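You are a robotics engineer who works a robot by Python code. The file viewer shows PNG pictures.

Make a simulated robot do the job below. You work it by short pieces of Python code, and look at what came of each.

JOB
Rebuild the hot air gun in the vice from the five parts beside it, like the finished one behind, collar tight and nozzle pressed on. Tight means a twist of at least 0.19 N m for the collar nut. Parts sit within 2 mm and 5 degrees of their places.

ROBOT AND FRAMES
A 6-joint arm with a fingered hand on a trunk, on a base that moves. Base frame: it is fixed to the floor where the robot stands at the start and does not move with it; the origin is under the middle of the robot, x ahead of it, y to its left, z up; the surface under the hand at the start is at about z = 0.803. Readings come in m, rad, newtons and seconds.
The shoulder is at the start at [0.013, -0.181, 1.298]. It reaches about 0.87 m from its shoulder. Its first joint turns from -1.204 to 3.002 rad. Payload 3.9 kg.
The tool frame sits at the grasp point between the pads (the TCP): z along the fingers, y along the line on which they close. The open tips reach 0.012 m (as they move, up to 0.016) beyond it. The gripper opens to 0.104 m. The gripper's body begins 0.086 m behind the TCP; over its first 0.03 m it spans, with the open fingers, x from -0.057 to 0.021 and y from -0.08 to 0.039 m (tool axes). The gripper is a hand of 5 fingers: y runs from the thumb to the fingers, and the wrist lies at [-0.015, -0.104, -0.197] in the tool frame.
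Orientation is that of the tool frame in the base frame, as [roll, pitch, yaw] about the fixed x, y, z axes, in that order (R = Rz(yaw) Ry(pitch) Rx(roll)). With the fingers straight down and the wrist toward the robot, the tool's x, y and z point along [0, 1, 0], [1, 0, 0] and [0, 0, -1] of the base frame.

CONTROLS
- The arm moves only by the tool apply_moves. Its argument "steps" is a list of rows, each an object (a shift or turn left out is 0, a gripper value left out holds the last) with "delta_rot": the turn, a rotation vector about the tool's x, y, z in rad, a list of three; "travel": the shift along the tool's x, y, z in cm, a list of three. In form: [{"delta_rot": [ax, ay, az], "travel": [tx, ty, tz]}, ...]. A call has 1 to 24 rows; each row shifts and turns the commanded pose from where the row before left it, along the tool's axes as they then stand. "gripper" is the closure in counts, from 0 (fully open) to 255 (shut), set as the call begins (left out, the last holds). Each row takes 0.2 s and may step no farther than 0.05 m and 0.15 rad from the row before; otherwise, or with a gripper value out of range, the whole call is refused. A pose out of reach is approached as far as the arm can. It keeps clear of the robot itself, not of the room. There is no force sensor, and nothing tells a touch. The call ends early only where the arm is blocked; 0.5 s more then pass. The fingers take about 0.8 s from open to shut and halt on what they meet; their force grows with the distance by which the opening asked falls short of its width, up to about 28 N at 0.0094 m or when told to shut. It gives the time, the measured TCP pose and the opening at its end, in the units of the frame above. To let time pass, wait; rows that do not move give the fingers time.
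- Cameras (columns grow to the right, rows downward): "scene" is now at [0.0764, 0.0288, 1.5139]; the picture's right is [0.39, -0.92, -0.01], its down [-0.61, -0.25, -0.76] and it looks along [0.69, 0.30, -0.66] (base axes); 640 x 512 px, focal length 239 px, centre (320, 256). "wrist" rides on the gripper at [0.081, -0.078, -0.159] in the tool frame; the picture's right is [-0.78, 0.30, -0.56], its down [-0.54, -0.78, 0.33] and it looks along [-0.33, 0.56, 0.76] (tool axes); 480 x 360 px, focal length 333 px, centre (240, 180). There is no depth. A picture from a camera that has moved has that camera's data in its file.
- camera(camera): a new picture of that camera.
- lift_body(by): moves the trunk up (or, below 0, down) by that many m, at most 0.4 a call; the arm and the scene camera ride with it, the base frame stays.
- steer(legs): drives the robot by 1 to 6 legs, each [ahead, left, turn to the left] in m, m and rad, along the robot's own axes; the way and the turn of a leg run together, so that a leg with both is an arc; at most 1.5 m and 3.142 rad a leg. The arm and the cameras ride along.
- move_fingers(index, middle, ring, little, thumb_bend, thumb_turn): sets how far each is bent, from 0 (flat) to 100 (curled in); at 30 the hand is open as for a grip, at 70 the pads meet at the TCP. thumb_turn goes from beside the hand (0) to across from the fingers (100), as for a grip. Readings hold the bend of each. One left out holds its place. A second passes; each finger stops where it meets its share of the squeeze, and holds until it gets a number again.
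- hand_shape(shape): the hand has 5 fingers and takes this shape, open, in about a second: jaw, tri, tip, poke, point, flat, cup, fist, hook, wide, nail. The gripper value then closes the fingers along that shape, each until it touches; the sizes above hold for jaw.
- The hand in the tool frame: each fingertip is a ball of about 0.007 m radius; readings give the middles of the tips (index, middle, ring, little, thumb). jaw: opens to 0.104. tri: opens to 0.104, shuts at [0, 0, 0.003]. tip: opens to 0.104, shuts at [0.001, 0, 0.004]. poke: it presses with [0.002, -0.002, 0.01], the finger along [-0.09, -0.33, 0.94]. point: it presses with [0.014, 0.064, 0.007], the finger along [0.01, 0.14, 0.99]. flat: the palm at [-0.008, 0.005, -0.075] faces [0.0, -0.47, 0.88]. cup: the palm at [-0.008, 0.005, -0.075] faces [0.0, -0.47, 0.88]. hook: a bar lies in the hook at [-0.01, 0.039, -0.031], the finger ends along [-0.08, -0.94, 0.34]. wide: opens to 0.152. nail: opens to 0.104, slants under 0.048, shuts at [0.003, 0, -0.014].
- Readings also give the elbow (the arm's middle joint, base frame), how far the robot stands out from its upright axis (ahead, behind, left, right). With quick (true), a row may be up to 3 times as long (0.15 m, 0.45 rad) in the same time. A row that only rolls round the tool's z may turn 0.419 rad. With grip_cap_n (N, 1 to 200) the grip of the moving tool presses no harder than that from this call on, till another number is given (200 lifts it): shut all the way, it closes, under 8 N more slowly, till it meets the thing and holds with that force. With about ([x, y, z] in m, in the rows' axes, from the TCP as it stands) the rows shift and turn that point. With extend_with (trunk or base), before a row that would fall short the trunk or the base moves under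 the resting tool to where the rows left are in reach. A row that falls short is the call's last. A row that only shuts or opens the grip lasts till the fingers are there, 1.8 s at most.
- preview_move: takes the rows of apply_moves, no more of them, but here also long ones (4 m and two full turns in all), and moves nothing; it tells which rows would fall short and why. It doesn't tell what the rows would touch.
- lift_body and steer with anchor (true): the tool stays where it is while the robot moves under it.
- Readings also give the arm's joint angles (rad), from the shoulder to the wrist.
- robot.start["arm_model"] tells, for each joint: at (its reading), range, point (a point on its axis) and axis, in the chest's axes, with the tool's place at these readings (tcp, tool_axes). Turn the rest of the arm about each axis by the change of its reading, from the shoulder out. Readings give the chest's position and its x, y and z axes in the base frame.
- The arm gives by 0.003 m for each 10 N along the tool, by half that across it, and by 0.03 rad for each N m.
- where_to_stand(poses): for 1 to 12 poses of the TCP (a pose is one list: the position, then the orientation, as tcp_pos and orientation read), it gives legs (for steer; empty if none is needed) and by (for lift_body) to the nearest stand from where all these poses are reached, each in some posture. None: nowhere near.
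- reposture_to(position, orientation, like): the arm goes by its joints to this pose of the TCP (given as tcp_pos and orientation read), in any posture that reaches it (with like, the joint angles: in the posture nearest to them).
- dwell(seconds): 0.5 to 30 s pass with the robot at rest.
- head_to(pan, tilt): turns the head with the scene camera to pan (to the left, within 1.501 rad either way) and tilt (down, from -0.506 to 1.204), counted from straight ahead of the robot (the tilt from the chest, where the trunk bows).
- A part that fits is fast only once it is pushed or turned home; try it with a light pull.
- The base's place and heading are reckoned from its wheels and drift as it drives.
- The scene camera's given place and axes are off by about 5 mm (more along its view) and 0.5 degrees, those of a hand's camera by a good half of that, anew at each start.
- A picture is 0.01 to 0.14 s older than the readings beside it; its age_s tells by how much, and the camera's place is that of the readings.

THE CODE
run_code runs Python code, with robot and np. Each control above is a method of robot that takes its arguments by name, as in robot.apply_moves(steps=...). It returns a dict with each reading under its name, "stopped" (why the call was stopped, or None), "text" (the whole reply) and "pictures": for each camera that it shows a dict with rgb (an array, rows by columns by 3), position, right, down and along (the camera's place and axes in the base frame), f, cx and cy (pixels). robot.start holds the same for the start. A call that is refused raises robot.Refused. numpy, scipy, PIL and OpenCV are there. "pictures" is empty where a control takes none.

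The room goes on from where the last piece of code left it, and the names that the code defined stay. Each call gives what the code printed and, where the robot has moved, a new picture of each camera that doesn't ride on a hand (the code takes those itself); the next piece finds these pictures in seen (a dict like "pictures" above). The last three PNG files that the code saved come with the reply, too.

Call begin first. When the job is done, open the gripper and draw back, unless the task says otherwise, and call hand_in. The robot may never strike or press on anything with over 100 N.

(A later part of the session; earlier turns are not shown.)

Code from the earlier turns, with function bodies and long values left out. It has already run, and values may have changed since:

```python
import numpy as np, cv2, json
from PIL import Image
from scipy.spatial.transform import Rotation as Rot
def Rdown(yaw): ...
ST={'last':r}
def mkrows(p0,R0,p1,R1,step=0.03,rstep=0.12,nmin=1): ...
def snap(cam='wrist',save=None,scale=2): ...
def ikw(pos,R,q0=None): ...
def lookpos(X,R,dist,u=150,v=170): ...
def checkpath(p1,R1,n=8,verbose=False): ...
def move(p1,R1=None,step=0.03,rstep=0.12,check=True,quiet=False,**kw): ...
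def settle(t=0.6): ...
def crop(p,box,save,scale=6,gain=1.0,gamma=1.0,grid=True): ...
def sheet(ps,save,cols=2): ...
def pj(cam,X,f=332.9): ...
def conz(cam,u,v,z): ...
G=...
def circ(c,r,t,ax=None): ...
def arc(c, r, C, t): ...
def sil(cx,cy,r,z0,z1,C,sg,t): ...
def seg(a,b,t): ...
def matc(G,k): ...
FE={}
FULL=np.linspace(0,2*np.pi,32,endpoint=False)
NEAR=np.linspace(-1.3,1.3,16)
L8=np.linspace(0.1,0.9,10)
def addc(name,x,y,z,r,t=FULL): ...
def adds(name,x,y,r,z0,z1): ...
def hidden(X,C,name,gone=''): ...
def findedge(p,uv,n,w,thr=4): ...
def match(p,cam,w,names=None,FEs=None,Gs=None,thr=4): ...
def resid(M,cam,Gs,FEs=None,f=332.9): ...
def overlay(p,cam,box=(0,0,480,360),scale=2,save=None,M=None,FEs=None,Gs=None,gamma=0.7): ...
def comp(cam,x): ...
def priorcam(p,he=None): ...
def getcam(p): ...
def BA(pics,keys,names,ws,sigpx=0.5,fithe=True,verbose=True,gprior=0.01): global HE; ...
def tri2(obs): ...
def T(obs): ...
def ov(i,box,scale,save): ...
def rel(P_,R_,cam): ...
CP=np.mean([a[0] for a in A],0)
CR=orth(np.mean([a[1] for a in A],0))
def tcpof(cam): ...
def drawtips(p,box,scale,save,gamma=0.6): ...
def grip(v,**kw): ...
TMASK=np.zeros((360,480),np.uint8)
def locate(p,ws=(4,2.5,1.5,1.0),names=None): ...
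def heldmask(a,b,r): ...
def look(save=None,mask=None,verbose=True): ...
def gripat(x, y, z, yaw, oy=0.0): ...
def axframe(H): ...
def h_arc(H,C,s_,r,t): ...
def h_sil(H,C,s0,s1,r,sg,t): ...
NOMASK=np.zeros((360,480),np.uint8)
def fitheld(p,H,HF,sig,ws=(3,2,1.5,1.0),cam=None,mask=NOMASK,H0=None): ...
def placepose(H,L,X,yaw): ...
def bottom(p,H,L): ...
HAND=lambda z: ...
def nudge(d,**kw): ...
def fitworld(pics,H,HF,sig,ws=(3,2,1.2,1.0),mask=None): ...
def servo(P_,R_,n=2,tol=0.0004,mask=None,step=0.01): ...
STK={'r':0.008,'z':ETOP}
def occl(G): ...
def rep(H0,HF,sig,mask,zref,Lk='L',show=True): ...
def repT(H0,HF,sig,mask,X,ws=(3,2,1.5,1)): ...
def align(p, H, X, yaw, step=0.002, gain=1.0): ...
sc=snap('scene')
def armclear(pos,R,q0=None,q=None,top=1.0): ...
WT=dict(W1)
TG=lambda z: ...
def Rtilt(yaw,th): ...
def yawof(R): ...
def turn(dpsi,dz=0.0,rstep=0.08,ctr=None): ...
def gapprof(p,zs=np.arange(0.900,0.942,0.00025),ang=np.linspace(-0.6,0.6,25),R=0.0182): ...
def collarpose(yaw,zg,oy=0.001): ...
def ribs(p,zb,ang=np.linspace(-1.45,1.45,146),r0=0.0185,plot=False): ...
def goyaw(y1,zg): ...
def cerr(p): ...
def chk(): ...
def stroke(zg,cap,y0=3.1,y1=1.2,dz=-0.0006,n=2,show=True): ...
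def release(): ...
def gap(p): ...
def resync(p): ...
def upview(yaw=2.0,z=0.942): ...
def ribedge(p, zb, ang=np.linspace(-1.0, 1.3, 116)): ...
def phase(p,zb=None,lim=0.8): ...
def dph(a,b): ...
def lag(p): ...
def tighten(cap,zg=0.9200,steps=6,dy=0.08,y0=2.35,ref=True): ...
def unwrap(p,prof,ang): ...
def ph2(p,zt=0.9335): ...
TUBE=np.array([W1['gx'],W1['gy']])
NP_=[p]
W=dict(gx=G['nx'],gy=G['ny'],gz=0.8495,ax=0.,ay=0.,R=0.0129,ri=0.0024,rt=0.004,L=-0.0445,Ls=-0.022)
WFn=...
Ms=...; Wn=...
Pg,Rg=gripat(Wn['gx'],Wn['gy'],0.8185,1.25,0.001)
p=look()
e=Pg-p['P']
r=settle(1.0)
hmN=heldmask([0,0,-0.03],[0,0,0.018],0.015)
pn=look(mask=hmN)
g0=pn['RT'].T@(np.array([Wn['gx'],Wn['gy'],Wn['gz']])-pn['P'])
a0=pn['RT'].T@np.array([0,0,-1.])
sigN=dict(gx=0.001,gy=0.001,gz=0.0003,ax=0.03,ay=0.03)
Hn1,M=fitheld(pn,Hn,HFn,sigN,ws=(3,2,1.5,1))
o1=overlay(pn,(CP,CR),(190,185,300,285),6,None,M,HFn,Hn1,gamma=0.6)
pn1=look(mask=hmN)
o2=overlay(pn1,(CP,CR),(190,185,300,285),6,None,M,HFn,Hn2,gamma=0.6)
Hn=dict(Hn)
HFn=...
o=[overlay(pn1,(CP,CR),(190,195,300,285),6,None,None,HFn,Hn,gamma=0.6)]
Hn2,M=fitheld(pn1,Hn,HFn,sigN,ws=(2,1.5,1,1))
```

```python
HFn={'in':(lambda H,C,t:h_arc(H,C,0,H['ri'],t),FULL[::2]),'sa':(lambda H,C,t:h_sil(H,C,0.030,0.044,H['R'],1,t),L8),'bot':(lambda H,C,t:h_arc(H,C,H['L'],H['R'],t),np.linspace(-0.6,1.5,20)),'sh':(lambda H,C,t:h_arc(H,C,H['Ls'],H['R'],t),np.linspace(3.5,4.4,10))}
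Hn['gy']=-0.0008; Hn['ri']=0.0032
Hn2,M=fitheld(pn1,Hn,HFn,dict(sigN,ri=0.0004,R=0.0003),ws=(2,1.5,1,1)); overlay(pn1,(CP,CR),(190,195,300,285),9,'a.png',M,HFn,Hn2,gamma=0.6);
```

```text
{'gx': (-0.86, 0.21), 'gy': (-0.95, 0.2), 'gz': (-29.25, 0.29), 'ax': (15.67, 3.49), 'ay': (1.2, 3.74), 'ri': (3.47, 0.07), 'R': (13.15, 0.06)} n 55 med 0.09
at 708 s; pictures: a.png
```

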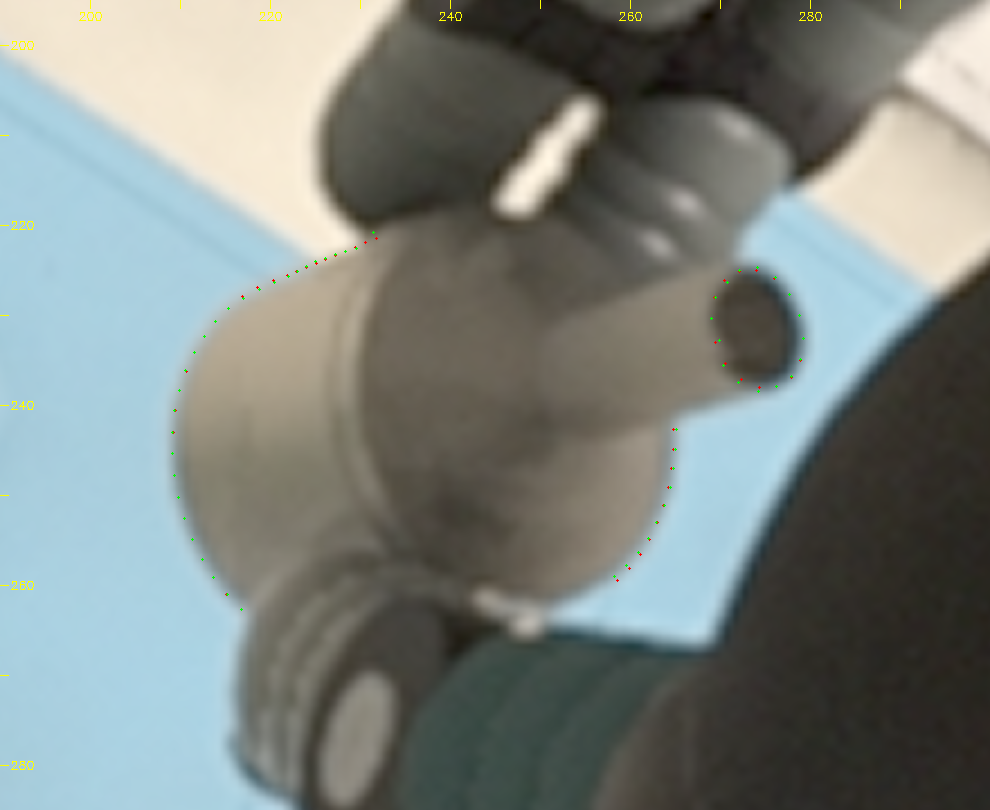

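```python
YP=2.0; TTOP=WT['gz']; TG=lambda z:np.array([TUBE[0],TUBE[1],z])
Pt,Rt=placepose(Hn2,Hn2['L'],TG(TTOP+0.03),YP)
move([0.555,0.06,Pt[2]],Rdown(1.8),quiet=True); move(Pt,Rt,step=0.02,quiet=True); chk()
p,Hn3,e=repT(Hn2,HFn,sigN,hmN,TG(TTOP),ws=(2,1.5,1)); o=[overlay(p,getcam(p),(140,195,290,300),5,None,p['M'],gamma=0.6)]
align(p,Hn3,TG(TTOP+0.004),YP,step=0.006)
p,Hn3,e=repT(Hn2,HFn,sigN,hmN,TG(TTOP),ws=(2,1.5,1)); o.append(overlay(p,getcam(p),(140,195,290,300),5,None,p['M'],gamma=0.6))
Image.fromarray(np.hstack(o)).save('a.png')
```

```text
pic 236 true [0.5209 0.1532 1.046 ] -cmd mm [ 2.3  2.3 -0.3] rot mrad [-1.1  1.   2.2] fit (127, 0.06) dx [-1.3  0.4 -0.3 -0.4 -0.2  0.2]
{'gx': (-0.28, 0.2), 'gy': (-1.08, 0.18), 'gz': (-29.2, 0.26), 'ax': (-12.63, 3.27), 'ay': (6.3, 3.57)} n 55 med 0.13
  bottom-target mm [ 2.69  1.73 29.66] axis [ 0.0155 -0.0247 -0.9996] tips [[0.0088, 0.0158, 0.0044], [-0.0083, 0.016, 0.0026], [0.0003, -0.0197, 0.0028]]
pic 237 true [0.5178 0.1497 1.0202] -cmd mm [ 1.6  0.9 -0.4] rot mrad [ 1.6 -0.4  2.5] fit (111, 0.05) dx [-0.3 -0.8  1.1  0.5  0.4 -1.1]
{'gx': (-0.27, 0.2), 'gy': (-1.11, 0.19), 'gz': (-29.23, 0.26), 'ax': (-10.19, 3.52), 'ay': (1.92, 3.82)} n 48 med 0.14
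  bottom-target mm [-0.94 -1.35  3.92] axis [-0.0036  0.003  -1.    ] tips [[0.0088, 0.0158, 0.0044], [-0.0083, 0.016, 0.0026], [0.0003, -0.0197, 0.0028]]
at 713 s; pictures: scene, a.png
```

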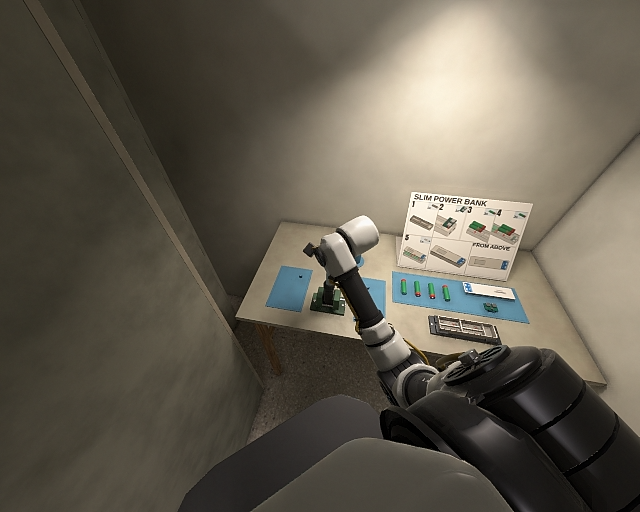

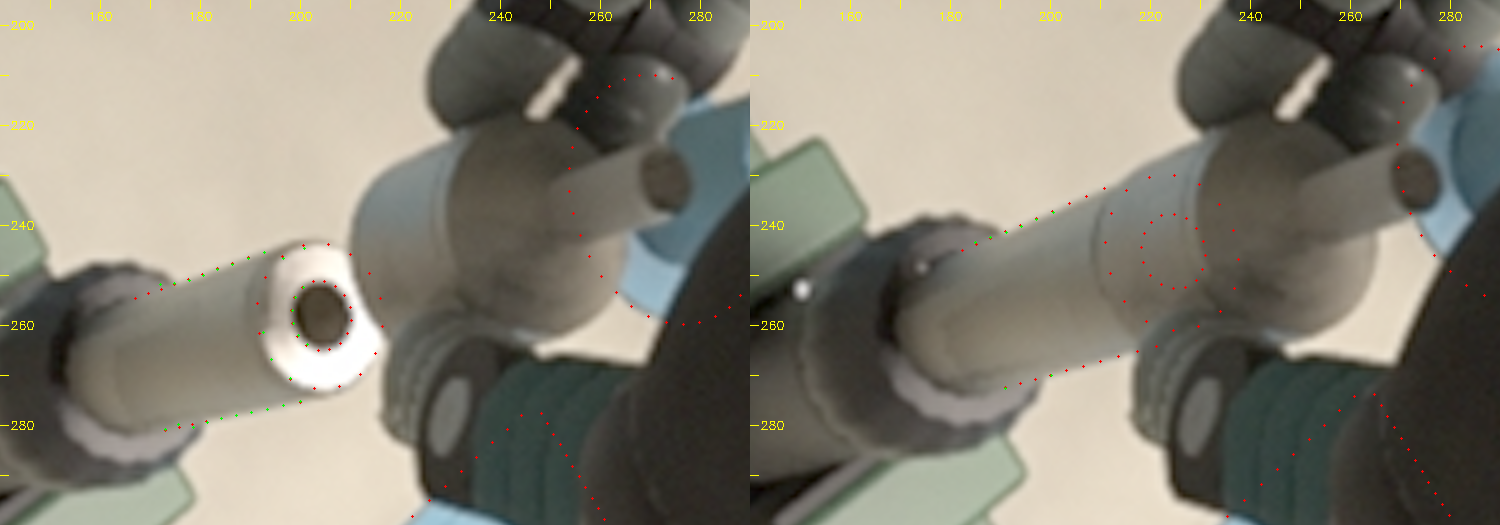

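```python
FE.pop('k_out');FE.pop('k_in')
nudge([-e[0],-e[1],-0.002]); p,Hn3,e=repT(Hn3,HFn,sigN,hmN,TG(TTOP),ws=(2,1.5,1)); z0=p['P'][2]-ST['cmd'][0][2]
out=[]
for dz in (-0.002,-0.003,-0.003,-0.004):
    nudge([-e[0]*0.6,-e[1]*0.6,dz],step=0.001)
    p,Hn3,e=repT(Hn3,HFn,sigN,hmN,TG(TTOP),ws=(2,1.5,1)); out.append(crop(p,(150,195,290,295),None,4,gamma=0.6))
    if (p['P'][2]-ST['cmd'][0][2]-z0)>0.0015 or np.hypot(e[0],e[1])>0.002: print('halt'); break
while len(out)<4: out.append(out[-1]*0)
Image.fromarray(np.vstack([np.hstack(out[:2]),np.hstack(out[2:])])).save('a.png')
```

```text
pic 238 true [0.5189 0.1515 1.0184] -cmd mm [ 1.8  1.5 -0.3] rot mrad [ 0.6 -0.9  2.6] fit (108, 0.04) dx [-0.3  0.3  0.1 -0.7 -1.6 -0.5]
{'gx': (-0.41, 0.2), 'gy': (-0.94, 0.19), 'gz': (-29.32, 0.26), 'ax': (-1.97, 3.41), 'ay': (-4.9, 3.81)} n 50 med 0.1
  bottom-target mm [-0.01  0.66  2.14] axis [-0.0128  0.0067 -0.9999] tips [[0.0088, 0.0158, 0.0044], [-0.0085, 0.0157, 0.0043], [0.0003, -0.0197, 0.0028]]
pic 239 true [0.5189 0.1514 1.0162] -cmd mm [ 1.8  1.7 -0.4] rot mrad [ 1.9 -1.5  3.2] fit (108, 0.05) dx [-0.3 -0.4 -0.   0.2 -0.5  0.2]
{'gx': (-0.4, 0.2), 'gy': (-0.99, 0.19), 'gz': (-29.37, 0.26), 'ax': (-1.6, 3.43), 'ay': (-4.07, 3.92)} n 51 med 0.12
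  bottom-target mm [-0.09  0.59  0.06] axis [-0.0116  0.0087 -0.9999] tips [[0.0088, 0.0158, 0.0044], [-0.0085, 0.0157, 0.0043], [0.0003, -0.0197, 0.0028]]
pic 240 true [0.52   0.1503 1.0136] -cmd mm [ 2.8  1.  -0.1] rot mrad [ 1.1 -1.5  2.5] fit (108, 0.04) dx [-0.1  0.1  0.3 -1.  -0.  -1. ]
{'gx': (-0.37, 0.2), 'gy': (-1.0, 0.19), 'gz': (-29.42, 0.26), 'ax': (-1.41, 3.45), 'ay': (-4.71, 3.92)} n 51 med 0.14
  bottom-target mm [ 1.01 -0.49 -2.55] axis [-0.0122  0.0078 -0.9999] tips [[0.0088, 0.0158, 0.0044], [-0.0085, 0.0157, 0.0043], [0.0003, -0.0197, 0.0028]]
pic 241 true [0.5185 0.151  1.01  ] -cmd mm [ 2.   1.3 -0.6] rot mrad [ 0.6 -1.6  2. ] fit (105, 0.05) dx [ 0.2 -0.1  0.2  1.7 -0.2 -0.2]
{'gx': (-0.38, 0.2), 'gy': (-0.52, 0.19), 'gz': (-29.51, 0.26), 'ax': (5.79, 3.45), 'ay': (-15.01, 3.72)} n 52 med 0.11
  bottom-target mm [-0.6   0.42 -6.03] axis [-0.0244  0.0095 -0.9997] tips [[0.0088, 0.0158, 0.0044], [-0.0082, 0.0157, 0.0037], [-0.0003, -0.0188, 0.0021]]
pic 242 true [0.5188 0.1507 1.007 ] -cmd mm [1.9 1.3 0.4] rot mrad [ 1.8 -2.2  2.5] fit (105, 0.03) dx [-0.1 -0.   0.2  0.5 -0.3 -0.6]
{'gx': (0.8, 0.2), 'gy': (-0.67, 0.19), 'gz': (-29.53, 0.27), 'ax': (-35.7, 3.41), 'ay': (-5.94, 4.09)} n 48 med 0.11
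  bottom-target mm [ 0.22 -0.36 -8.97] axis [ 0.0017 -0.0232 -0.9997] tips [[0.0088, 0.0158, 0.0044], [-0.0082, 0.0157, 0.0037], [0.001, -0.0195, 0.0031]]
at 721 s; pictures: scene, a.png
```

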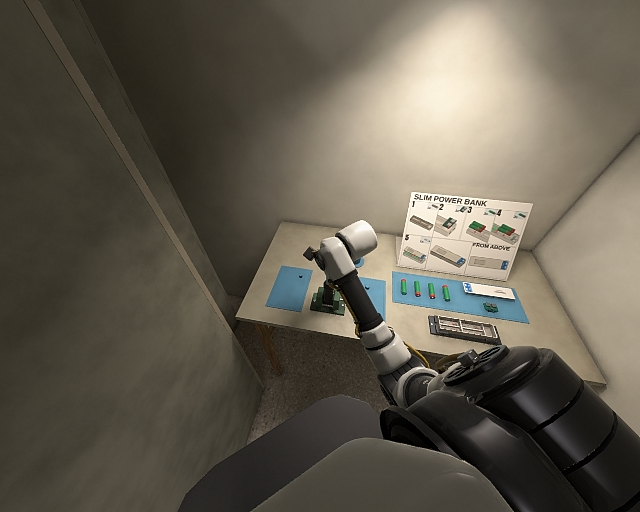

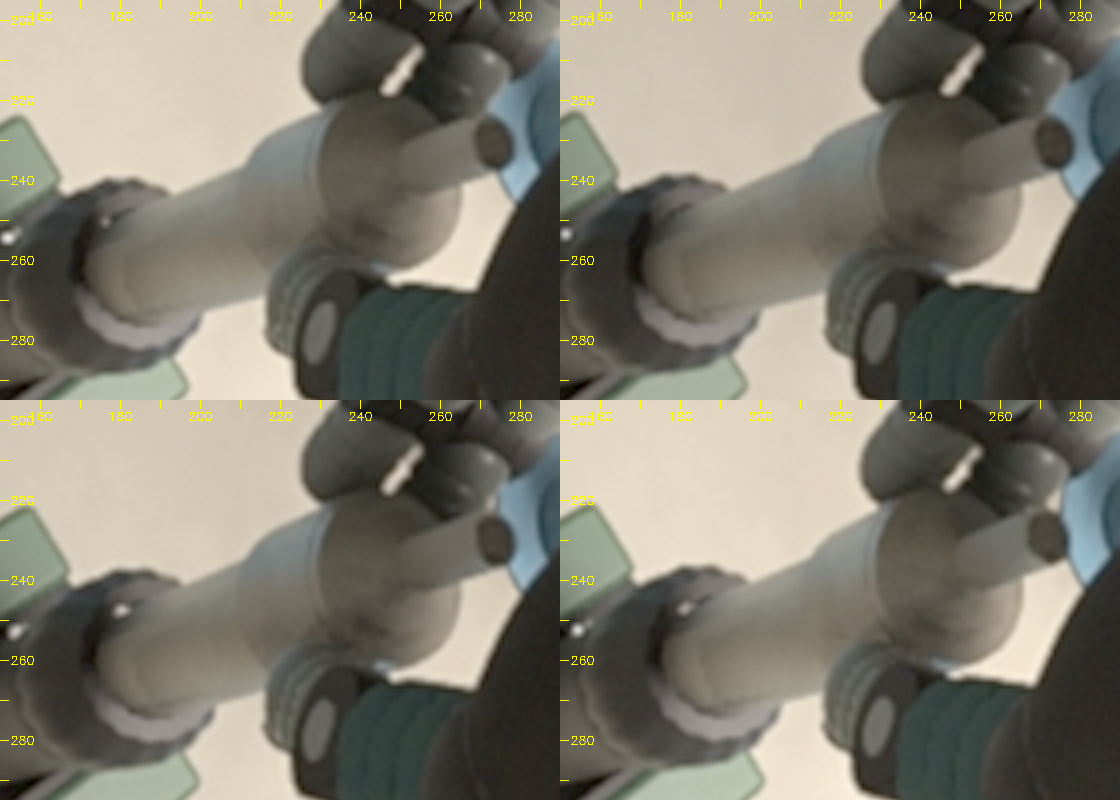

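```python
def ntop(p,H):
    g,a=axframe(H); X=p['P']+p['RT']@g; C=getcam(p)[0]; d=X-C; t=((TUBE-C[:2])@d[:2])/(d[:2]@d[:2]); return C+d*t
grip(255,grip_cap_n=16); out=[]
sigN2=dict(sigN,gz=0.001)
for dz in (-0.003,-0.003,-0.003,-0.003):
    nudge([-e[0]*0.3,-e[1]*0.3,dz],step=0.001)
    p,Hn3,e=repT(Hn3,HFn,sigN2,hmN,TG(TTOP),ws=(2,1.5,1)); print('   top',ntop(p,Hn3).round(4),'lag',round((p['P'][2]-ST['cmd'][0][2]-z0)*1000,1)); out.append(crop(p,(150,195,290,295),None,4,gamma=0.6))
    if (p['P'][2]-ST['cmd'][0][2]-z0)>0.004 or np.hypot(e[0],e[1])>0.0025: print('halt'); break
while len(out)<4: out.append(out[-1]*0)
Image.fromarray(np.vstack([np.hstack(out[:2]),np.hstack(out[2:])])).save('a.png')
```

```text
pic 243 true [0.5165 0.1512 1.0042] -cmd mm [-0.4  1.7  0.6] rot mrad [ 0.1 -4.3  1.1] fit (106, 0.18) dx [ 0.4 -0.1 -1.6  1.7  3.2 -0.5]
{'gx': (0.71, 0.33), 'gy': (0.0, 0.31), 'gz': (-30.43, 0.49), 'ax': (-38.03, 4.0), 'ay': (-18.9, 4.07)} n 48 med 0.11
  bottom-target mm [ -1.9   -0.03 -10.87] axis [-0.007  -0.0324 -0.9994] tips [[0.0088, 0.0158, 0.0044], [-0.0086, 0.016, 0.0042], [0.0012, -0.0173, 0.0023]]
   top [0.5182 0.1508 1.0324] lag 0.8
pic 244 true [0.5189 0.1511 1.0012] -cmd mm [1.5 1.6 0.5] rot mrad [ 1.9 -1.5  2. ] fit (104, 0.04) dx [ 0.3  0.3 -0.7  1.  -0.1 -0.4]
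{'gx': (0.2, 0.34), 'gy': (-0.61, 0.32), 'gz': (-30.65, 0.49), 'ax': (-23.59, 4.03), 'ay': (-15.35, 4.38)} n 49 med 0.19
  bottom-target mm [  0.05  -0.16 -13.72] axis [-0.0126 -0.0161 -0.9998] tips [[0.0081, 0.0141, 0.0032], [-0.0086, 0.0155, 0.0034], [-0.0005, -0.0178, 0.003]]
   top [0.5182 0.1508 1.0322] lag 0.8
pic 245 true [0.5189 0.151  1.0002] -cmd mm [1.5 1.5 2.5] rot mrad [ 1.8 -3.2  2.7] fit (104, 0.05) dx [-0.1 -0.   0.2  0.7 -1.   0.4]
{'gx': (-0.06, 0.33), 'gy': (-0.8, 0.31), 'gz': (-30.98, 0.48), 'ax': (-13.33, 4.03), 'ay': (-9.4, 4.24)} n 48 med 0.17
  bottom-target mm [  0.05  -0.04 -14.38] axis [-0.0098 -0.0044 -0.9999] tips [[0.0081, 0.0141, 0.0032], [-0.0086, 0.0155, 0.0034], [-0.0005, -0.0178, 0.003]]
   top [0.5181 0.1504 1.0316] lag 2.8
pic 246 true [0.519  0.1514 0.9993] -cmd mm [1.6 1.8 4.7] rot mrad [ 0.2 -5.3  2.7] fit (104, 0.05) dx [ 0.2  0.6 -0.1 -1.2 -0.3 -0.2]
{'gx': (0.19, 0.34), 'gy': (-0.75, 0.31), 'gz': (-31.29, 0.48), 'ax': (-18.26, 4.18), 'ay': (-7.3, 4.29)} n 49 med 0.2
  bottom-target mm [  0.26   0.37 -14.92] axis [-0.0037 -0.0096 -0.9999] tips [[0.0096, 0.0136, 0.0039], [-0.0086, 0.0155, 0.0034], [-0.0001, -0.0176, 0.0021]]
   top [0.5183 0.1509 1.0307] lag 5.0
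halt
at 728 s; pictures: scene, a.png
```

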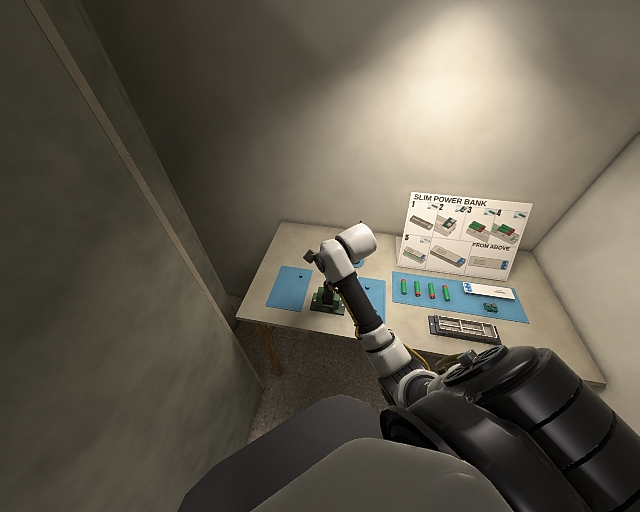

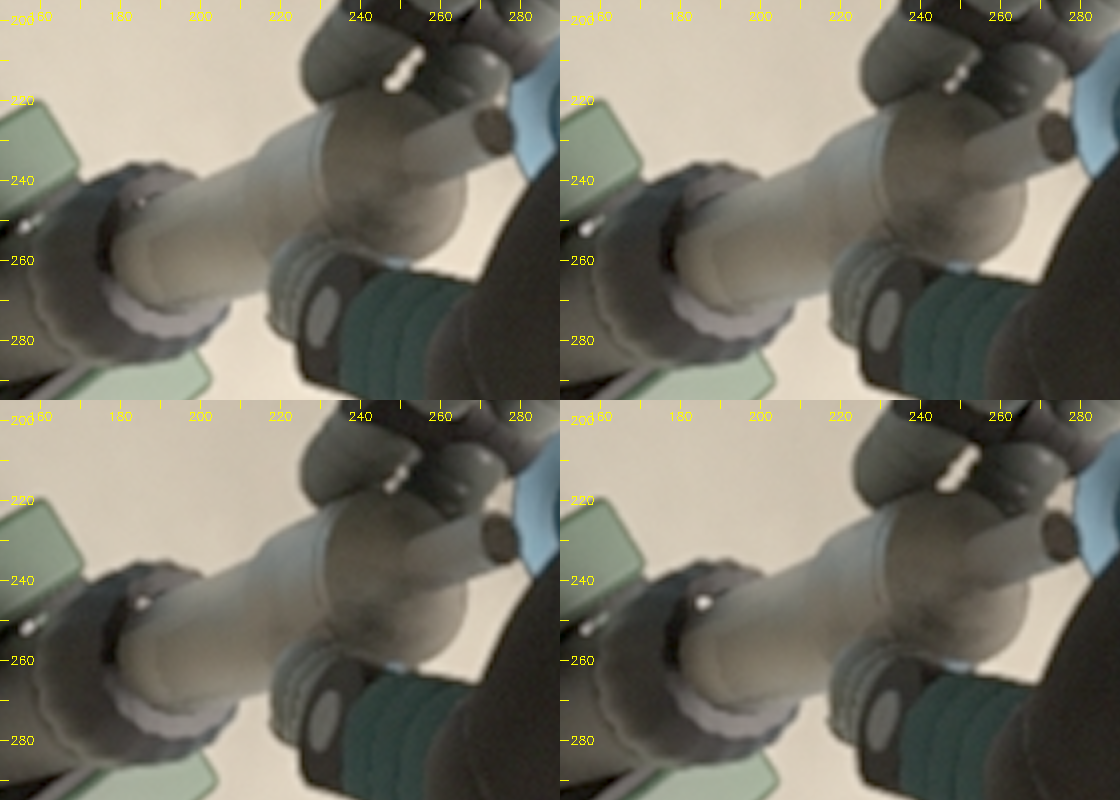

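```python
grip(255,grip_cap_n=28); out=[]
for dz in (-0.002,-0.002,-0.002,-0.002):
    nudge([0,0,dz],step=0.001)
    p,Hn3,e=repT(Hn3,HFn,sigN2,hmN,TG(TTOP),ws=(2,1.5,1)); print('   top',ntop(p,Hn3).round(4),'lag',round((p['P'][2]-ST['cmd'][0][2]-z0)*1000,1)); out.append(crop(p,(150,195,290,295),None,4,gamma=0.6))
    if (p['P'][2]-ST['cmd'][0][2]-z0)>0.010 or np.hypot(e[0],e[1])>0.0025 or Hn3['gz']<-0.035: print('halt'); break
while len(out)<4: out.append(out[-1]*0)
Image.fromarray(np.vstack([np.hstack(out[:2]),np.hstack(out[2:])])).save('a.png')
```

```text
pic 247 true [0.5184 0.1512 0.9976] -cmd mm [1.  1.6 4.9] rot mrad [ 4.8 -7.7  2.4] fit (104, 0.05) dx [ 0.5  0.   0.3  1.1  0.9 -0.4]
{'gx': (-0.08, 0.34), 'gy': (-0.01, 0.32), 'gz': (-31.97, 0.49), 'ax': (-19.66, 4.15), 'ay': (-13.68, 4.34)} n 48 med 0.2
  bottom-target mm [  0.26   0.13 -16.03] axis [-0.0065 -0.0088 -0.9999] tips [[0.0087, 0.0135, 0.0045], [-0.0107, 0.0151, 0.0026], [0.0009, -0.0172, 0.0014]]
   top [0.5182 0.1507 1.0299] lag 5.2
pic 248 true [0.5179 0.1515 0.9941] -cmd mm [0.5 2.  3.4] rot mrad [ 2.5 -7.   1.5] fit (102, 0.04) dx [ 0.6  0.   0.5  0.6  2.  -1. ]
{'gx': (-0.58, 0.34), 'gy': (0.2, 0.32), 'gz': (-31.99, 0.49), 'ax': (-17.07, 4.07), 'ay': (-14.81, 4.38)} n 48 med 0.17
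  bottom-target mm [  0.02   0.18 -19.5 ] axis [-0.0093 -0.0093 -0.9999] tips [[0.0091, 0.0135, 0.0029], [-0.0107, 0.0151, 0.0026], [0.0004, -0.0161, 0.0024]]
   top [0.5182 0.1508 1.0263] lag 3.7
pic 249 true [0.5185 0.1509 0.9936] -cmd mm [1.1 1.3 4.9] rot mrad [ 4.8 -7.3  2.7] fit (102, 0.04) dx [-0.  -0.5  1.2  0.3  0.7  0.1]
{'gx': (-0.71, 0.34), 'gy': (0.23, 0.32), 'gz': (-32.22, 0.49), 'ax': (-13.54, 3.96), 'ay': (-15.55, 4.18)} n 49 med 0.11
  bottom-target mm [  0.66  -0.41 -19.79] axis [-0.0112 -0.0041 -0.9999] tips [[0.0091, 0.0135, 0.0029], [-0.0107, 0.0151, 0.0026], [0.0004, -0.0161, 0.0024]]
   top [0.518  0.1503 1.0271] lag 5.2
pic 250 true [0.5192 0.151  0.9929] -cmd mm [1.8 1.5 6.2] rot mrad [ 6.1 -7.5  2.2] fit (102, 0.05) dx [-0.5 -0.2  0.3  0.1 -1.2 -0.1]
{'gx': (-0.75, 0.35), 'gy': (-0.38, 0.32), 'gz': (-32.13, 0.5), 'ax': (-14.0, 4.26), 'ay': (-12.62, 4.58)} n 45 med 0.16
  bottom-target mm [  0.97  -0.5  -20.58] axis [-0.0081 -0.002  -1.    ] tips [[0.0099, 0.0122, 0.0038], [-0.0069, 0.0156, 0.0032], [-0.0003, -0.0174, 0.0021]]
   top [0.518  0.1502 1.0265] lag 6.5
at 733 s; pictures: scene, a.png
```

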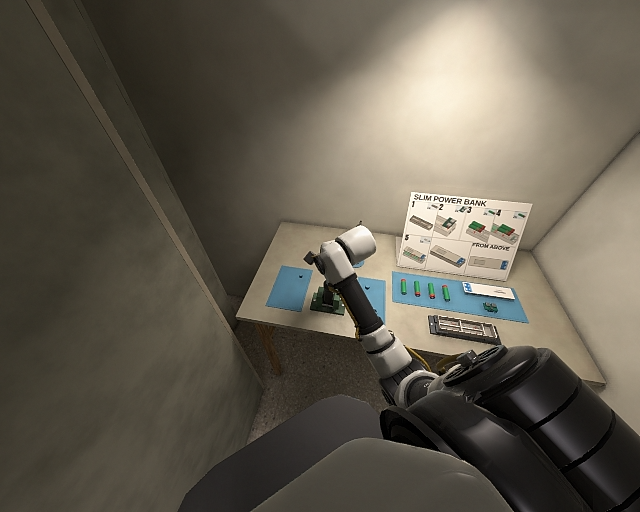

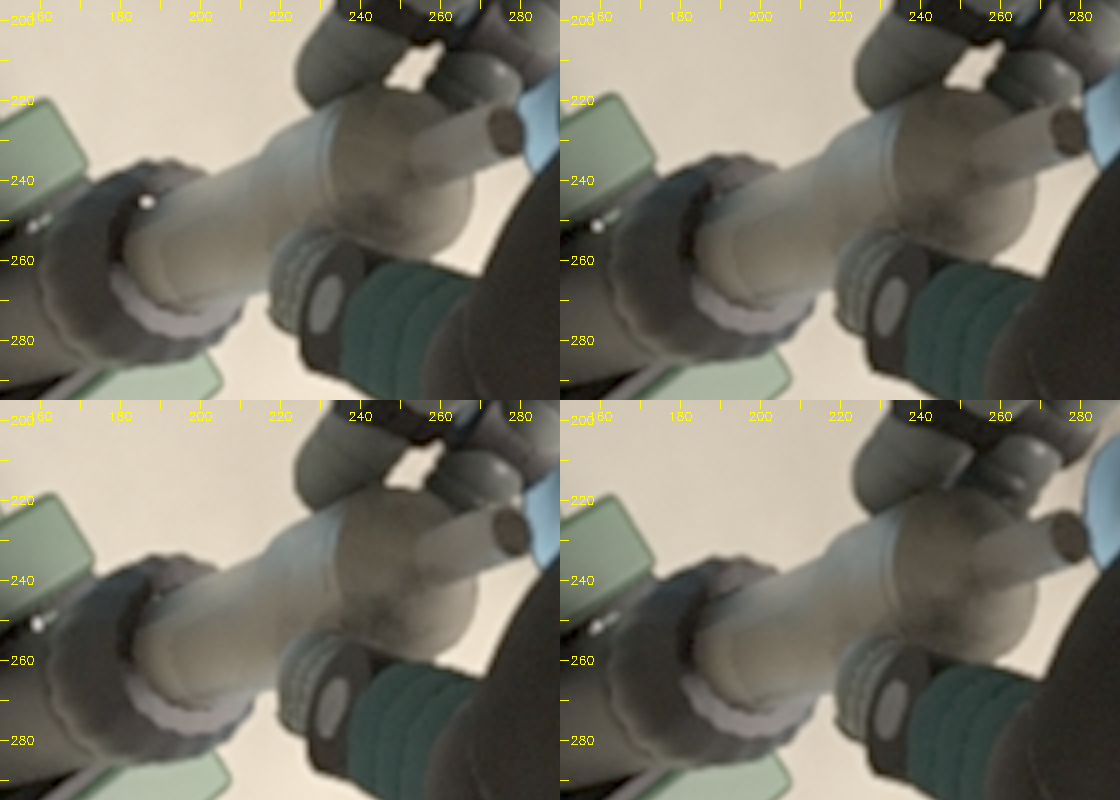

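```python
for dz in (-0.002,-0.0015):
    nudge([0,0,dz],step=0.001)
    p,Hn3,e=repT(Hn3,HFn,sigN2,hmN,TG(TTOP),ws=(2,1.5,1)); lg=p['P'][2]-ST['cmd'][0][2]-z0; print('   top',ntop(p,Hn3).round(4),'lag',round(lg*1000,1))
    if lg>0.010 or Hn3['gz']<-0.035: break
nudge([0,0,lg-0.0005],step=0.002)
grip(255,grip_cap_n=6); p,Hn3,e=repT(Hn3,HFn,sigN2,hmN,TG(TTOP),ws=(2,1.5,1)); print('   top',ntop(p,Hn3).round(4))
nudge([0,0,0.003],step=0.001); p,Hn3,e=repT(Hn3,HFn,sigN2,hmN,TG(TTOP),ws=(2,1.5,1)); print('   pull: top',ntop(p,Hn3).round(4))
nudge([0,0,-0.003],step=0.001)
grip(165); grip(130); p=look(mask=hmN); resync(p)
move(HAND(1.055),Rdown(2.0),step=0.012,quiet=True); chk()
STK['z']=1.025
EP=[look()]
for yaw,dx in((2.8,(0.03,-0.02)),(1.4,(-0.015,-0.02))):
    move([0.5183+dx[0],0.15+dx[1],1.055],Rdown(yaw),quiet=True); EP.append(look())
W=dict(Wn); W.update(gx=TUBE[0],gy=TUBE[1],gz=1.025,ri=0.0033)
WFn2={k:v for k,v in WFn.items() if k!='out'}
W2,Ms=fitworld(EP,W,WFn2,dict(gx=.002,gy=.002,gz=.003,ax=.03,ay=.03,ri=.0005),mask=NOMASK,ws=(2,1.5,1,1))
o=[overlay(p,getcam(p),(110,180,240,290),4,None,M,WFn2,W2) for p,M in zip(EP,Ms)]
Image.fromarray(np.hstack(o)).save('b.png')
```

```text
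pic 251 true [0.5189 0.1518 0.9925] -cmd mm [1.5 2.3 7.8] rot mrad [ 5.3 -9.7  3.4] fit (102, 0.04) dx [ 0.1  0.1  0.4 -0.1  0.2 -0.7]
{'gx': (-1.22, 0.35), 'gy': (-0.31, 0.32), 'gz': (-32.93, 0.49), 'ax': (-14.46, 4.22), 'ay': (-16.32, 4.41)} n 47 med 0.17
  bottom-target mm [  0.81  -0.23 -20.19] axis [-0.0091 -0.0047 -0.9999] tips [[0.0091, 0.0119, 0.0033], [-0.0083, 0.0163, 0.0033], [-0.0003, -0.0174, 0.0021]]
   top [0.5181 0.1505 1.0266] lag 8.1
pic 252 true [0.5194 0.1517 0.9918] -cmd mm [2.1 2.2 8.6] rot mrad [  7.7 -10.7   5.1] fit (102, 0.04) dx [-0.3 -0.1  0.2 -0.2 -0.7  0.2]
{'gx': (-1.38, 0.37), 'gy': (-0.27, 0.33), 'gz': (-33.47, 0.51), 'ax': (-15.2, 4.45), 'ay': (-21.75, 4.76)} n 46 med 0.24
  bottom-target mm [  1.24  -0.58 -20.33] axis [-0.0127 -0.0053 -0.9999] tips [[0.0091, 0.0119, 0.0033], [-0.0083, 0.0163, 0.0033], [-0.0003, -0.0174, 0.0021]]
   top [0.5181 0.1504 1.0272] lag 8.9
pic 253 true [0.5189 0.1515 0.9928] -cmd mm [1.6 1.9 1.3] rot mrad [ 2.8 -2.6  2.5] fit (102, 0.04) dx [ 0.1 -0.1  0.   0.8  0.4 -0.3]
{'gx': (-1.28, 0.34), 'gy': (-1.14, 0.31), 'gz': (-32.89, 0.47), 'ax': (-11.31, 4.1), 'ay': (-4.16, 4.34)} n 48 med 0.14
  bottom-target mm [  0.45  -0.65 -19.84] axis [-6.5e-03  7.0e-04 -1.0e+00] tips [[0.0086, 0.0121, 0.0045], [-0.0074, 0.0154, 0.0034], [0.001, -0.0182, 0.0025]]
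   top [0.5178 0.1498 1.0268]
pic 254 true [0.5192 0.1514 0.9939] -cmd mm [ 1.8  1.8 -0.6] rot mrad [1.5 1.6 2.9] fit (103, 0.04) dx [-0.4 -0.2  0.6 -0.6 -0.6  0.3]
{'gx': (-1.11, 0.34), 'gy': (-1.7, 0.31), 'gz': (-32.69, 0.47), 'ax': (-10.47, 4.14), 'ay': (-0.19, 4.39)} n 50 med 0.21
  bottom-target mm [  0.2   -0.74 -18.93] axis [-0.0074  0.0019 -1.    ] tips [[0.0082, 0.0131, 0.0043], [-0.0074, 0.0154, 0.0034], [0.0013, -0.0187, 0.0029]]
   pull: top [0.5177 0.1496 1.0275]
pic 255 true [0.5183 0.1504 0.9911] -cmd mm [ 0.9  0.8 -0.4] rot mrad [ 1.7 -2.5  1.9] fit (102, 0.05) dx [ 0.  -0.5  0.7  1.1  0.1 -0.2]
pic 256 true [0.519  0.1518 1.054 ] -cmd mm [ 0.7  1.2 -1. ] rot mrad [1.7 7.5 1.7] fit (111, 0.05) dx [ 0.7  0.2 -0.1  0.   1.8 -0.9]
pic 257 true [0.5496 0.1316 1.0558] -cmd mm [1.3 1.6 0.8] rot mrad [-4.1 -2.2 -3.3] fit (111, 0.04) dx [-0.2 -0.3  0.  -0.2 -0.5  0. ]
pic 258 true [0.5035 0.1297 1.0554] -cmd mm [ 0.2 -0.3  0.4] rot mrad [-2.6  1.9  1.8] fit (122, 0.05) dx [-0.1 -0.1 -0.6  1.5 -1.   0.2]
{'gx': (518.33, 0.09), 'gy': (150.42, 0.07), 'gz': (1025.33, 0.13), 'ax': (7.98, 2.55), 'ay': (4.92, 2.37), 'ri': (3.18, 0.05)} n 193 med 0.28
at 751 s; pictures: scene, b.png
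```

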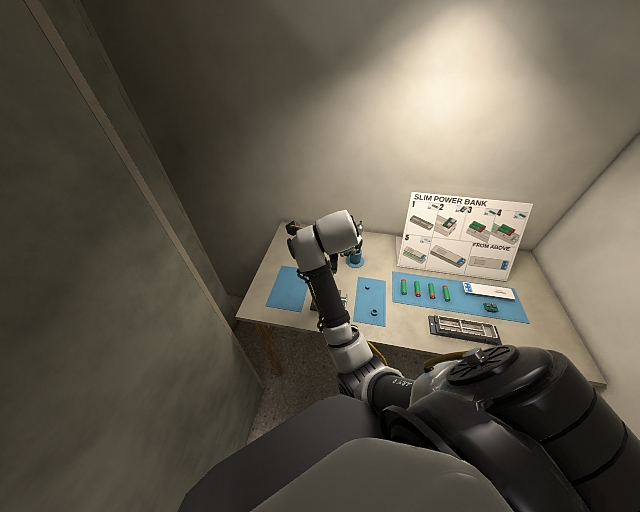

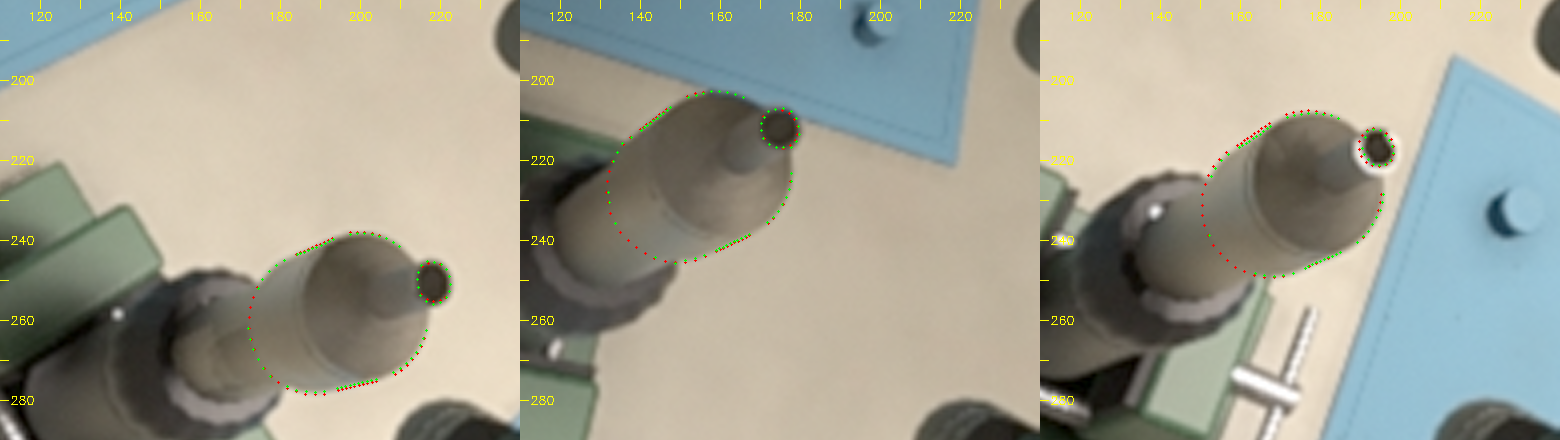

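```python
def Rpitch(yaw,b): return Rdown(yaw)@Rot.from_rotvec([-b,0,0]).as_matrix()
MG=np.array([0.7446,0.0523])
def cands(X):
    out=[]
    for yaw in np.arange(1.0,3.3,0.2):
        for b in (0.3,0.5,0.7):
            for d in (0.26,0.30):
                R=Rpitch(yaw,b); P_=lookpos(X,R,d,200,110); C=P_+R@CP
                el=np.degrees(np.arctan2(C[2]-X[2],np.hypot(*(C-X)[:2])))
                box=np.array([P_+R@np.array([x,y,z]) for x in(-0.058,0,0.024) for y in(-0.06,0,0.06) for z in(0.012,-0.06,-0.13)])
                dm=min(np.hypot(*(box[:,:2]-g).T).min() for g in (MG,TUBE))
                if box[:,2].min()<0.87 or dm<0.055 or P_[0]>0.68 or el>25: continue
                q,e=ikw(P_,R)
                if e==0 and q[1]<1.0 and q[1]>0.1: out.append((round(yaw,1),b,d,round(el),P_.round(3),round(dm,3),q.round(1)))
    return out
for X in (HAND(0.97),np.r_[MG,0.963]):
    for c in cands(X): print(c)
    print()
```

```text
(np.float64(1.8), 0.7, 0.3, 7, array([0.4  , 0.076, 0.939]), np.float64(0.081), array([-0.7,  0.2,  0. ,  2. , -1.5, -0.5,  1.8]))
(np.float64(2.0), 0.5, 0.3, 19, array([0.414, 0.053, 0.965]), np.float64(0.08), array([-0.8,  0.6,  0. ,  2.2, -0.7, -0.5,  1.2]))
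(np.float64(2.0), 0.7, 0.3, 7, array([0.417, 0.054, 0.939]), np.float64(0.081), array([-0.8,  0.6,  0. ,  1.9, -1.6, -0.4,  2.2]))
(np.float64(2.6), 0.7, 0.3, 7, array([0.489, 0.014, 0.939]), np.float64(0.081), array([-0.7,  0.9,  0. ,  1.7,  0.2,  0.5,  0.6]))
(np.float64(3.2), 0.5, 0.3, 19, array([0.571, 0.018, 0.965]), np.float64(0.08), array([ 0.2,  1. ,  0. ,  1.1,  2.1, -1.4, -1.5]))
(np.float64(3.2), 0.7, 0.3, 7, array([0.571, 0.021, 0.939]), np.float64(0.081), array([ 0.4,  0.8,  0. ,  0.7,  2.1, -1.6, -1.8]))

(np.float64(1.4), 0.5, 0.3, 19, array([0.603, 0.031, 0.958]), np.float64(0.08), array([-0.1,  0.3,  0. ,  1.7, -0.6, -0.9,  1.1]))
(np.float64(1.4), 0.7, 0.3, 7, array([0.607, 0.03 , 0.932]), np.float64(0.081), array([-0.1,  0.3,  0. ,  1.5, -1.1, -0.7,  1.6]))
(np.float64(1.6), 0.5, 0.3, 19, array([0.61 , 0.003, 0.958]), np.float64(0.08), array([-0.2,  0.6,  0. ,  1.8, -0.4, -0.8,  1.1]))
(np.float64(1.6), 0.7, 0.3, 7, array([0.614, 0.003, 0.932]), np.float64(0.081), array([-0.2,  0.5,  0. ,  1.5, -1.1, -0.5,  1.7]))
(np.float64(1.8), 0.5, 0.3, 19, array([ 0.623, -0.023,  0.958]), np.float64(0.08), array([-0.3,  0.8,  0. ,  1.7, -0.3, -0.5,  1.2]))
(np.float64(1.8), 0.7, 0.3, 7, array([ 0.626, -0.022,  0.932]), np.float64(0.081), array([-0.3,  0.8,  0. ,  1.4, -1.4, -0.3,  2.3]))
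(np.float64(2.0), 0.5, 0.3, 19, array([ 0.64 , -0.045,  0.958]), np.float64(0.08), array([-0.3,  0.9,  0. ,  1.5, -0.2, -0.1,  1.2]))
(np.float64(2.2), 0.7, 0.3, 7, array([ 0.664, -0.062,  0.932]), np.float64(0.081), array([-0.1,  0.8,  0. ,  1.1, -0.2,  0.5,  1. ]))
at 751 s; pictures: none, as the robot has not moved
```

```python
def safemove(P_,R,**kw):
    ok,info=checkpath(P_,R)
    rows=mkrows(*ST['cmd'],P_,R)
    t=robot.preview_move(steps=rows[:24])['text'].split('\n')[0]
    print(np.round(P_,3),ok,info,t,armclear(P_,R,top=1.025)[0])
    if not ok or not t.startswith('every'): raise Exception('no')
    move(P_,R,quiet=True,**kw); chk()
resync(EP[-1]); SV=[]
safemove([0.57,0.02,1.06],Rdown(1.4))
R=Rpitch(1.35,0.4); safemove(lookpos(np.r_[MG,0.963],R,0.30,190,120),R); SV.append(look())
R=Rpitch(1.35,0.2); safemove([0.58,0.02,1.0],R)
safemove([0.58,0.02,1.0],Rdown(2.2)); safemove([0.58,0.02,1.0],Rdown(3.0))
R=Rpitch(3.1,0.4); safemove(lookpos(HAND(0.97),R,0.30,190,120),R); SV.append(look())
sheet(SV,'a.png')
```

```text
[0.57 0.02 1.06] True [ 0.16  0.67  0.    2.05  0.21 -1.74  0.91] every row is in reach 0.203
[0.607 0.035 0.983] True [ 0.02  0.35  0.    1.79 -0.47 -1.15  0.99] every row is in reach 0.125
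pic 259 true [0.6065 0.0349 0.9822] -cmd mm [-0.5  0.3 -0.9] rot mrad [ 0.8  1.2 -2. ] fit (68, 0.04) dx [ 0.3 -0.2  0.3  0.8  0.6 -0.1]
[0.58 0.02 1.  ] True [ 0.02  0.48  0.    1.95 -0.18 -1.42  0.93] every row is in reach 0.155
[0.58 0.02 1.  ] True [-0.1   1.03  0.    1.93  0.84 -1.04  0.32] every row is in reach 0.187
[0.58 0.02 1.  ] True [ 0.18  1.    0.    1.63  1.46 -1.32 -0.79] every row is in reach 0.197
[0.56  0.018 0.99 ] True [-0.    1.15  0.    1.45  2.15 -1.09 -1.33] every row is in reach 0.217
pic 260 true [0.5593 0.0209 0.99  ] -cmd mm [-0.8  2.5 -0.1] rot mrad [ 0.7 -1.5 -0.2] fit (105, 0.13) dx [-0.6 -0.4 -0.  -1.4  1.6 -2. ]
at 761 s; pictures: scene, a.png
```

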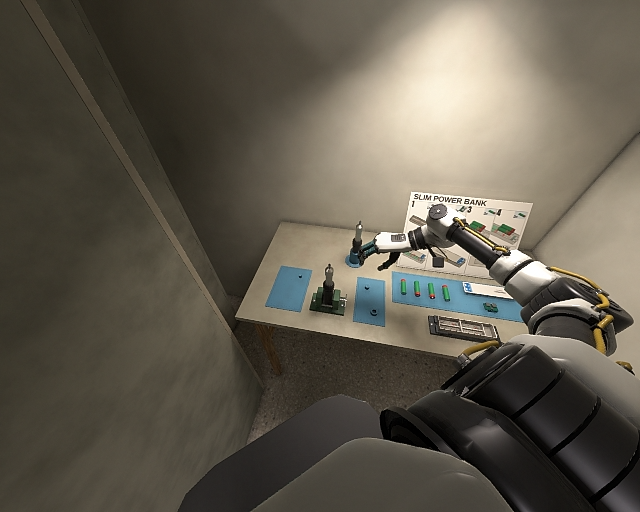

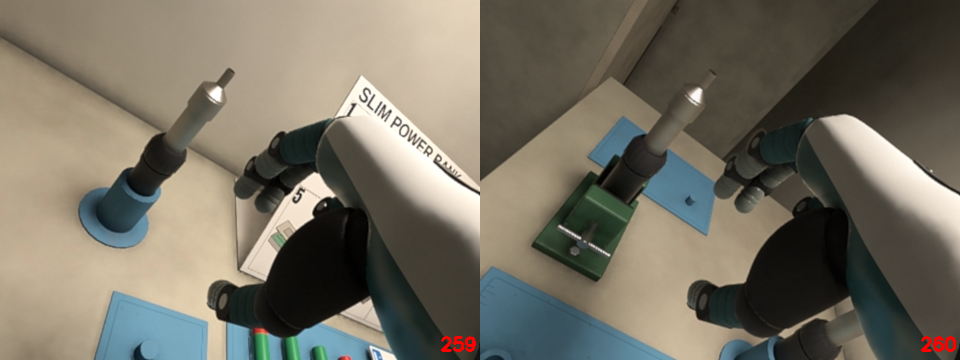

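```python
def rect(p,c,z0,s=8):
    cam=getcam(p); d=cam[0][:2]-c; d/=np.linalg.norm(d); u=np.array([-d[1],d[0],0])
    xs_=np.arange(-30,30,1/s)/1000; zs_=z0+np.arange(122,-18,-1/s)/1000
    Xg=np.r_[c,0][None,None]+xs_[None,:,None]*u+zs_[:,None,None]*np.array([0,0,1.])
    uv=pj(cam,Xg.reshape(-1,3))[0].reshape(len(zs_),len(xs_),2).astype(np.float32)-0.5
    im=cv2.remap(p['rgb'],uv[...,0],uv[...,1],cv2.INTER_CUBIC); return (np.clip(im/255.*1.1,0,1)**0.6*255).astype(np.uint8)
A_=rect(SV[0],MG,0.9039); B_=rect(SV[1],np.array([G['hx'],G['hy']]),0.9113)
I=np.hstack([A_,B_]).copy()
for z in range(-10,121,10):
    y=int((122-z)*8); 
    for x0 in (0,440,920): cv2.line(I,(x0,y),(x0+80,y),(255,0,0),1)
    cv2.putText(I,str(z),(2,y-3),0,0.5,(255,0,0),1)
Image.fromarray(I).save('a.png')
```

```text
at 761 s; pictures: a.png
```

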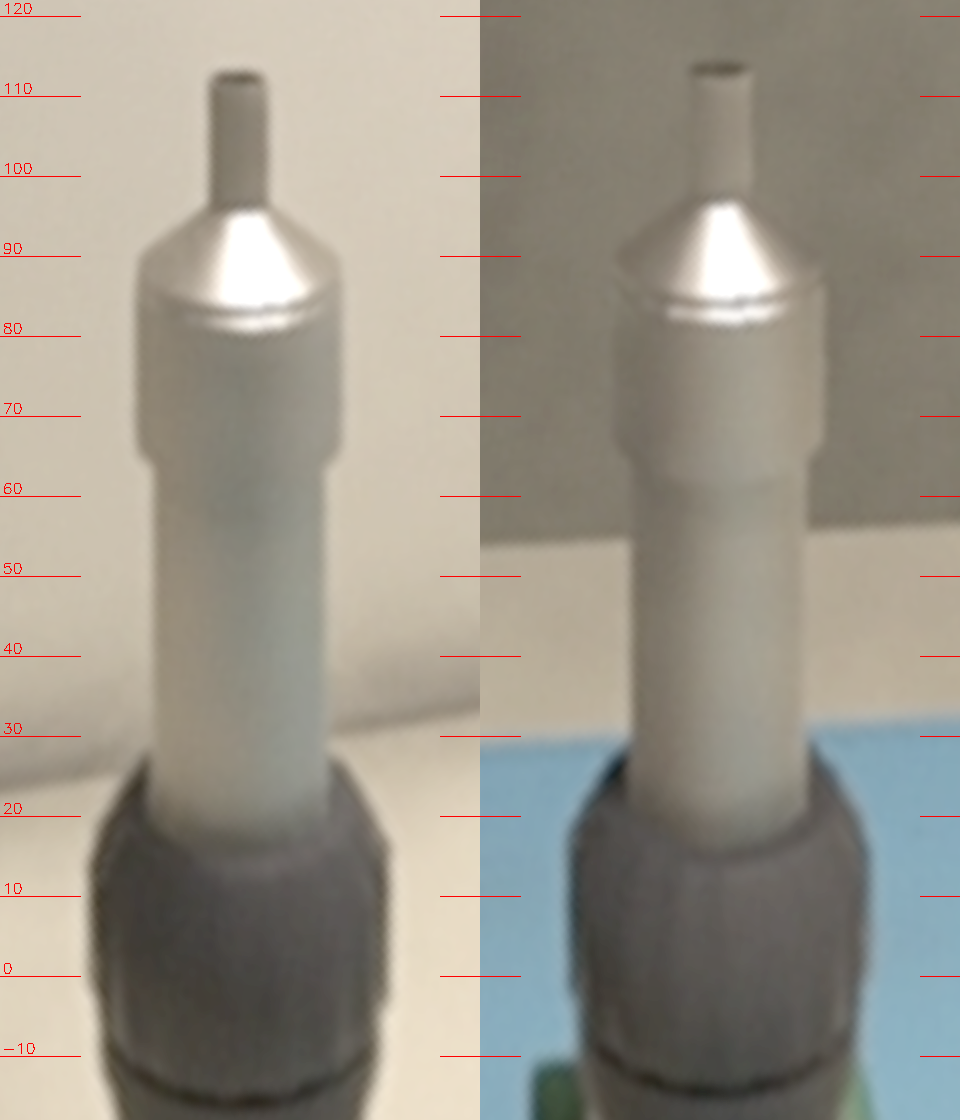

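```python
safemove([0.57,0.01,1.03],Rdown(3.0)); safemove([0.56,0.0,1.06],Rdown(2.0)); 
grip(0,grip_cap_n=200)
safemove([0.53,-0.01,1.10],Rdown(1.5))
p=look('w.png'); sc=snap('scene'); crop(sc,(255,185,555,355),'a.png',4,grid=False); print(ST['last']['text'])
```

```text
[0.57 0.01 1.03] True [ 0.11  1.15  0.    1.71  1.59 -1.24 -0.74] every row is in reach 0.216
[0.56 0.   1.06] False (np.float64(0.375), array([-0.32,  1.57,  0.  ,  1.91,  1.58, -0.63, -0.17]), np.float64(0.0029627317819147484)) would fall short: row 4, 5, 6, 7, 8, 9 (row 4: the arm can't take that pose from this posture; short by 0.005 m and 0.105 rad; the last pose is in reach with the trunk moved by -0.3 m; with extend_with the robot looks for a place from which the rows are in reach) 0.217
Traceback (most recent call last):
  File "code101", line 2, in <module>
    safemove([0.57,0.01,1.03],Rdown(3.0)); safemove([0.56,0.0,1.06],Rdown(2.0));
                                           ~~~~~~~~^^^^^^^^^^^^^^^^^^^^^^^^^^^^
  File "code99", line 7, in safemove
    if not ok or not t.startswith('every'): raise Exception('no')
                                            ^^^^^^^^^^^^^^^^^^^^^
Exception: no
at 762 s; pictures: scene
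```

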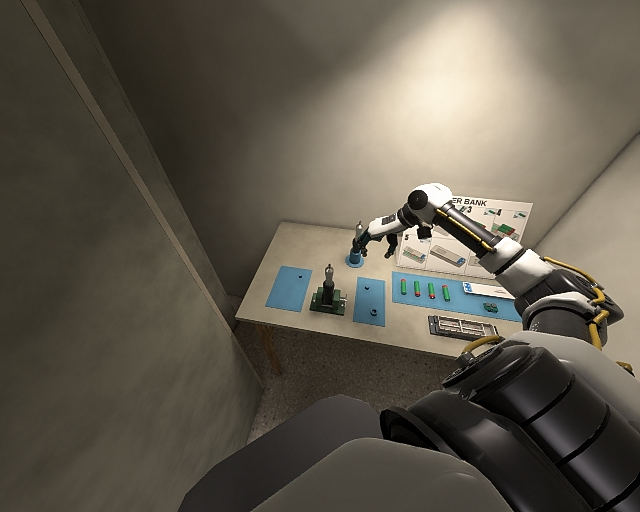

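```python
safemove([0.585,0.025,1.02],Rdown(3.0)); safemove([0.585,0.025,1.02],Rdown(2.2)); safemove([0.58,0.02,1.03],Rdown(1.4))
grip(0,grip_cap_n=200)
safemove([0.54,0.01,1.09],Rdown(1.4))
p=look('w.png'); sc=snap('scene'); crop(sc,(255,185,555,355),'a.png',4,grid=False); print(ST['last']['text'])
```

```text
[0.585 0.025 1.02 ] True [ 0.23  0.99  0.    1.64  1.45 -1.37 -0.76] every row is in reach 0.204
[0.585 0.025 1.02 ] True [-0.07  1.06  0.    1.95  0.87 -1.07  0.34] every row is in reach 0.194
[0.58 0.02 1.03] True [ 0.14  0.62  0.    1.97  0.15 -1.65  0.87] every row is in reach 0.184
[0.54 0.01 1.09] True [ 0.06  0.87  0.    2.22  0.38 -1.79  1.09] every row is in reach 0.231
pic 261 true [0.5394 0.0085 1.0887] -cmd mm [-0.6 -1.5 -1.3] rot mrad [6.2 1.9 0.8] fit (150, 0.08) dx [-0.1 -0.  -0.1  0.2 -1.1 -0.6]
time: 770.1
tcp_pos: [0.5396, 0.0091, 1.0883]
orientation: [-3.141, -0.005, 1.399]
opening: 0.1037
shape: tri
bend: [30.0, 30.0, 95.0, 96.0, 30.0, 97.0]
fingertips: [[0.0092, 0.058, 0.0028], [-0.009, 0.0584, 0.004], [-0.0249, -0.0072, -0.0551], [-0.0369, -0.0077, -0.0623], [0.0002, -0.0593, 0.002]]
joint angles: [0.056, 0.862, 0.0, 2.239, 0.37, -1.794, 1.1]
elbow: [0.2578, -0.1921, 1.1323]
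trunk travel left (down, up): [-0.45, 0.007]
robot x, y, heading: [-0.0278, 0.1367, 0.595]
stands out: [0.459, 0.317, 0.284, 0.517]
chest position: [-0.0507, 0.1141, 1.3454]
chest axes: [[0.8263, 0.5632, -0.0005], [-0.5632, 0.8263, 0.0036], [0.0024, -0.0027, 1.0]]
head pan, tilt: [-0.499, 0.801]
at 770 s; pictures: scene, w.png, a.png
```

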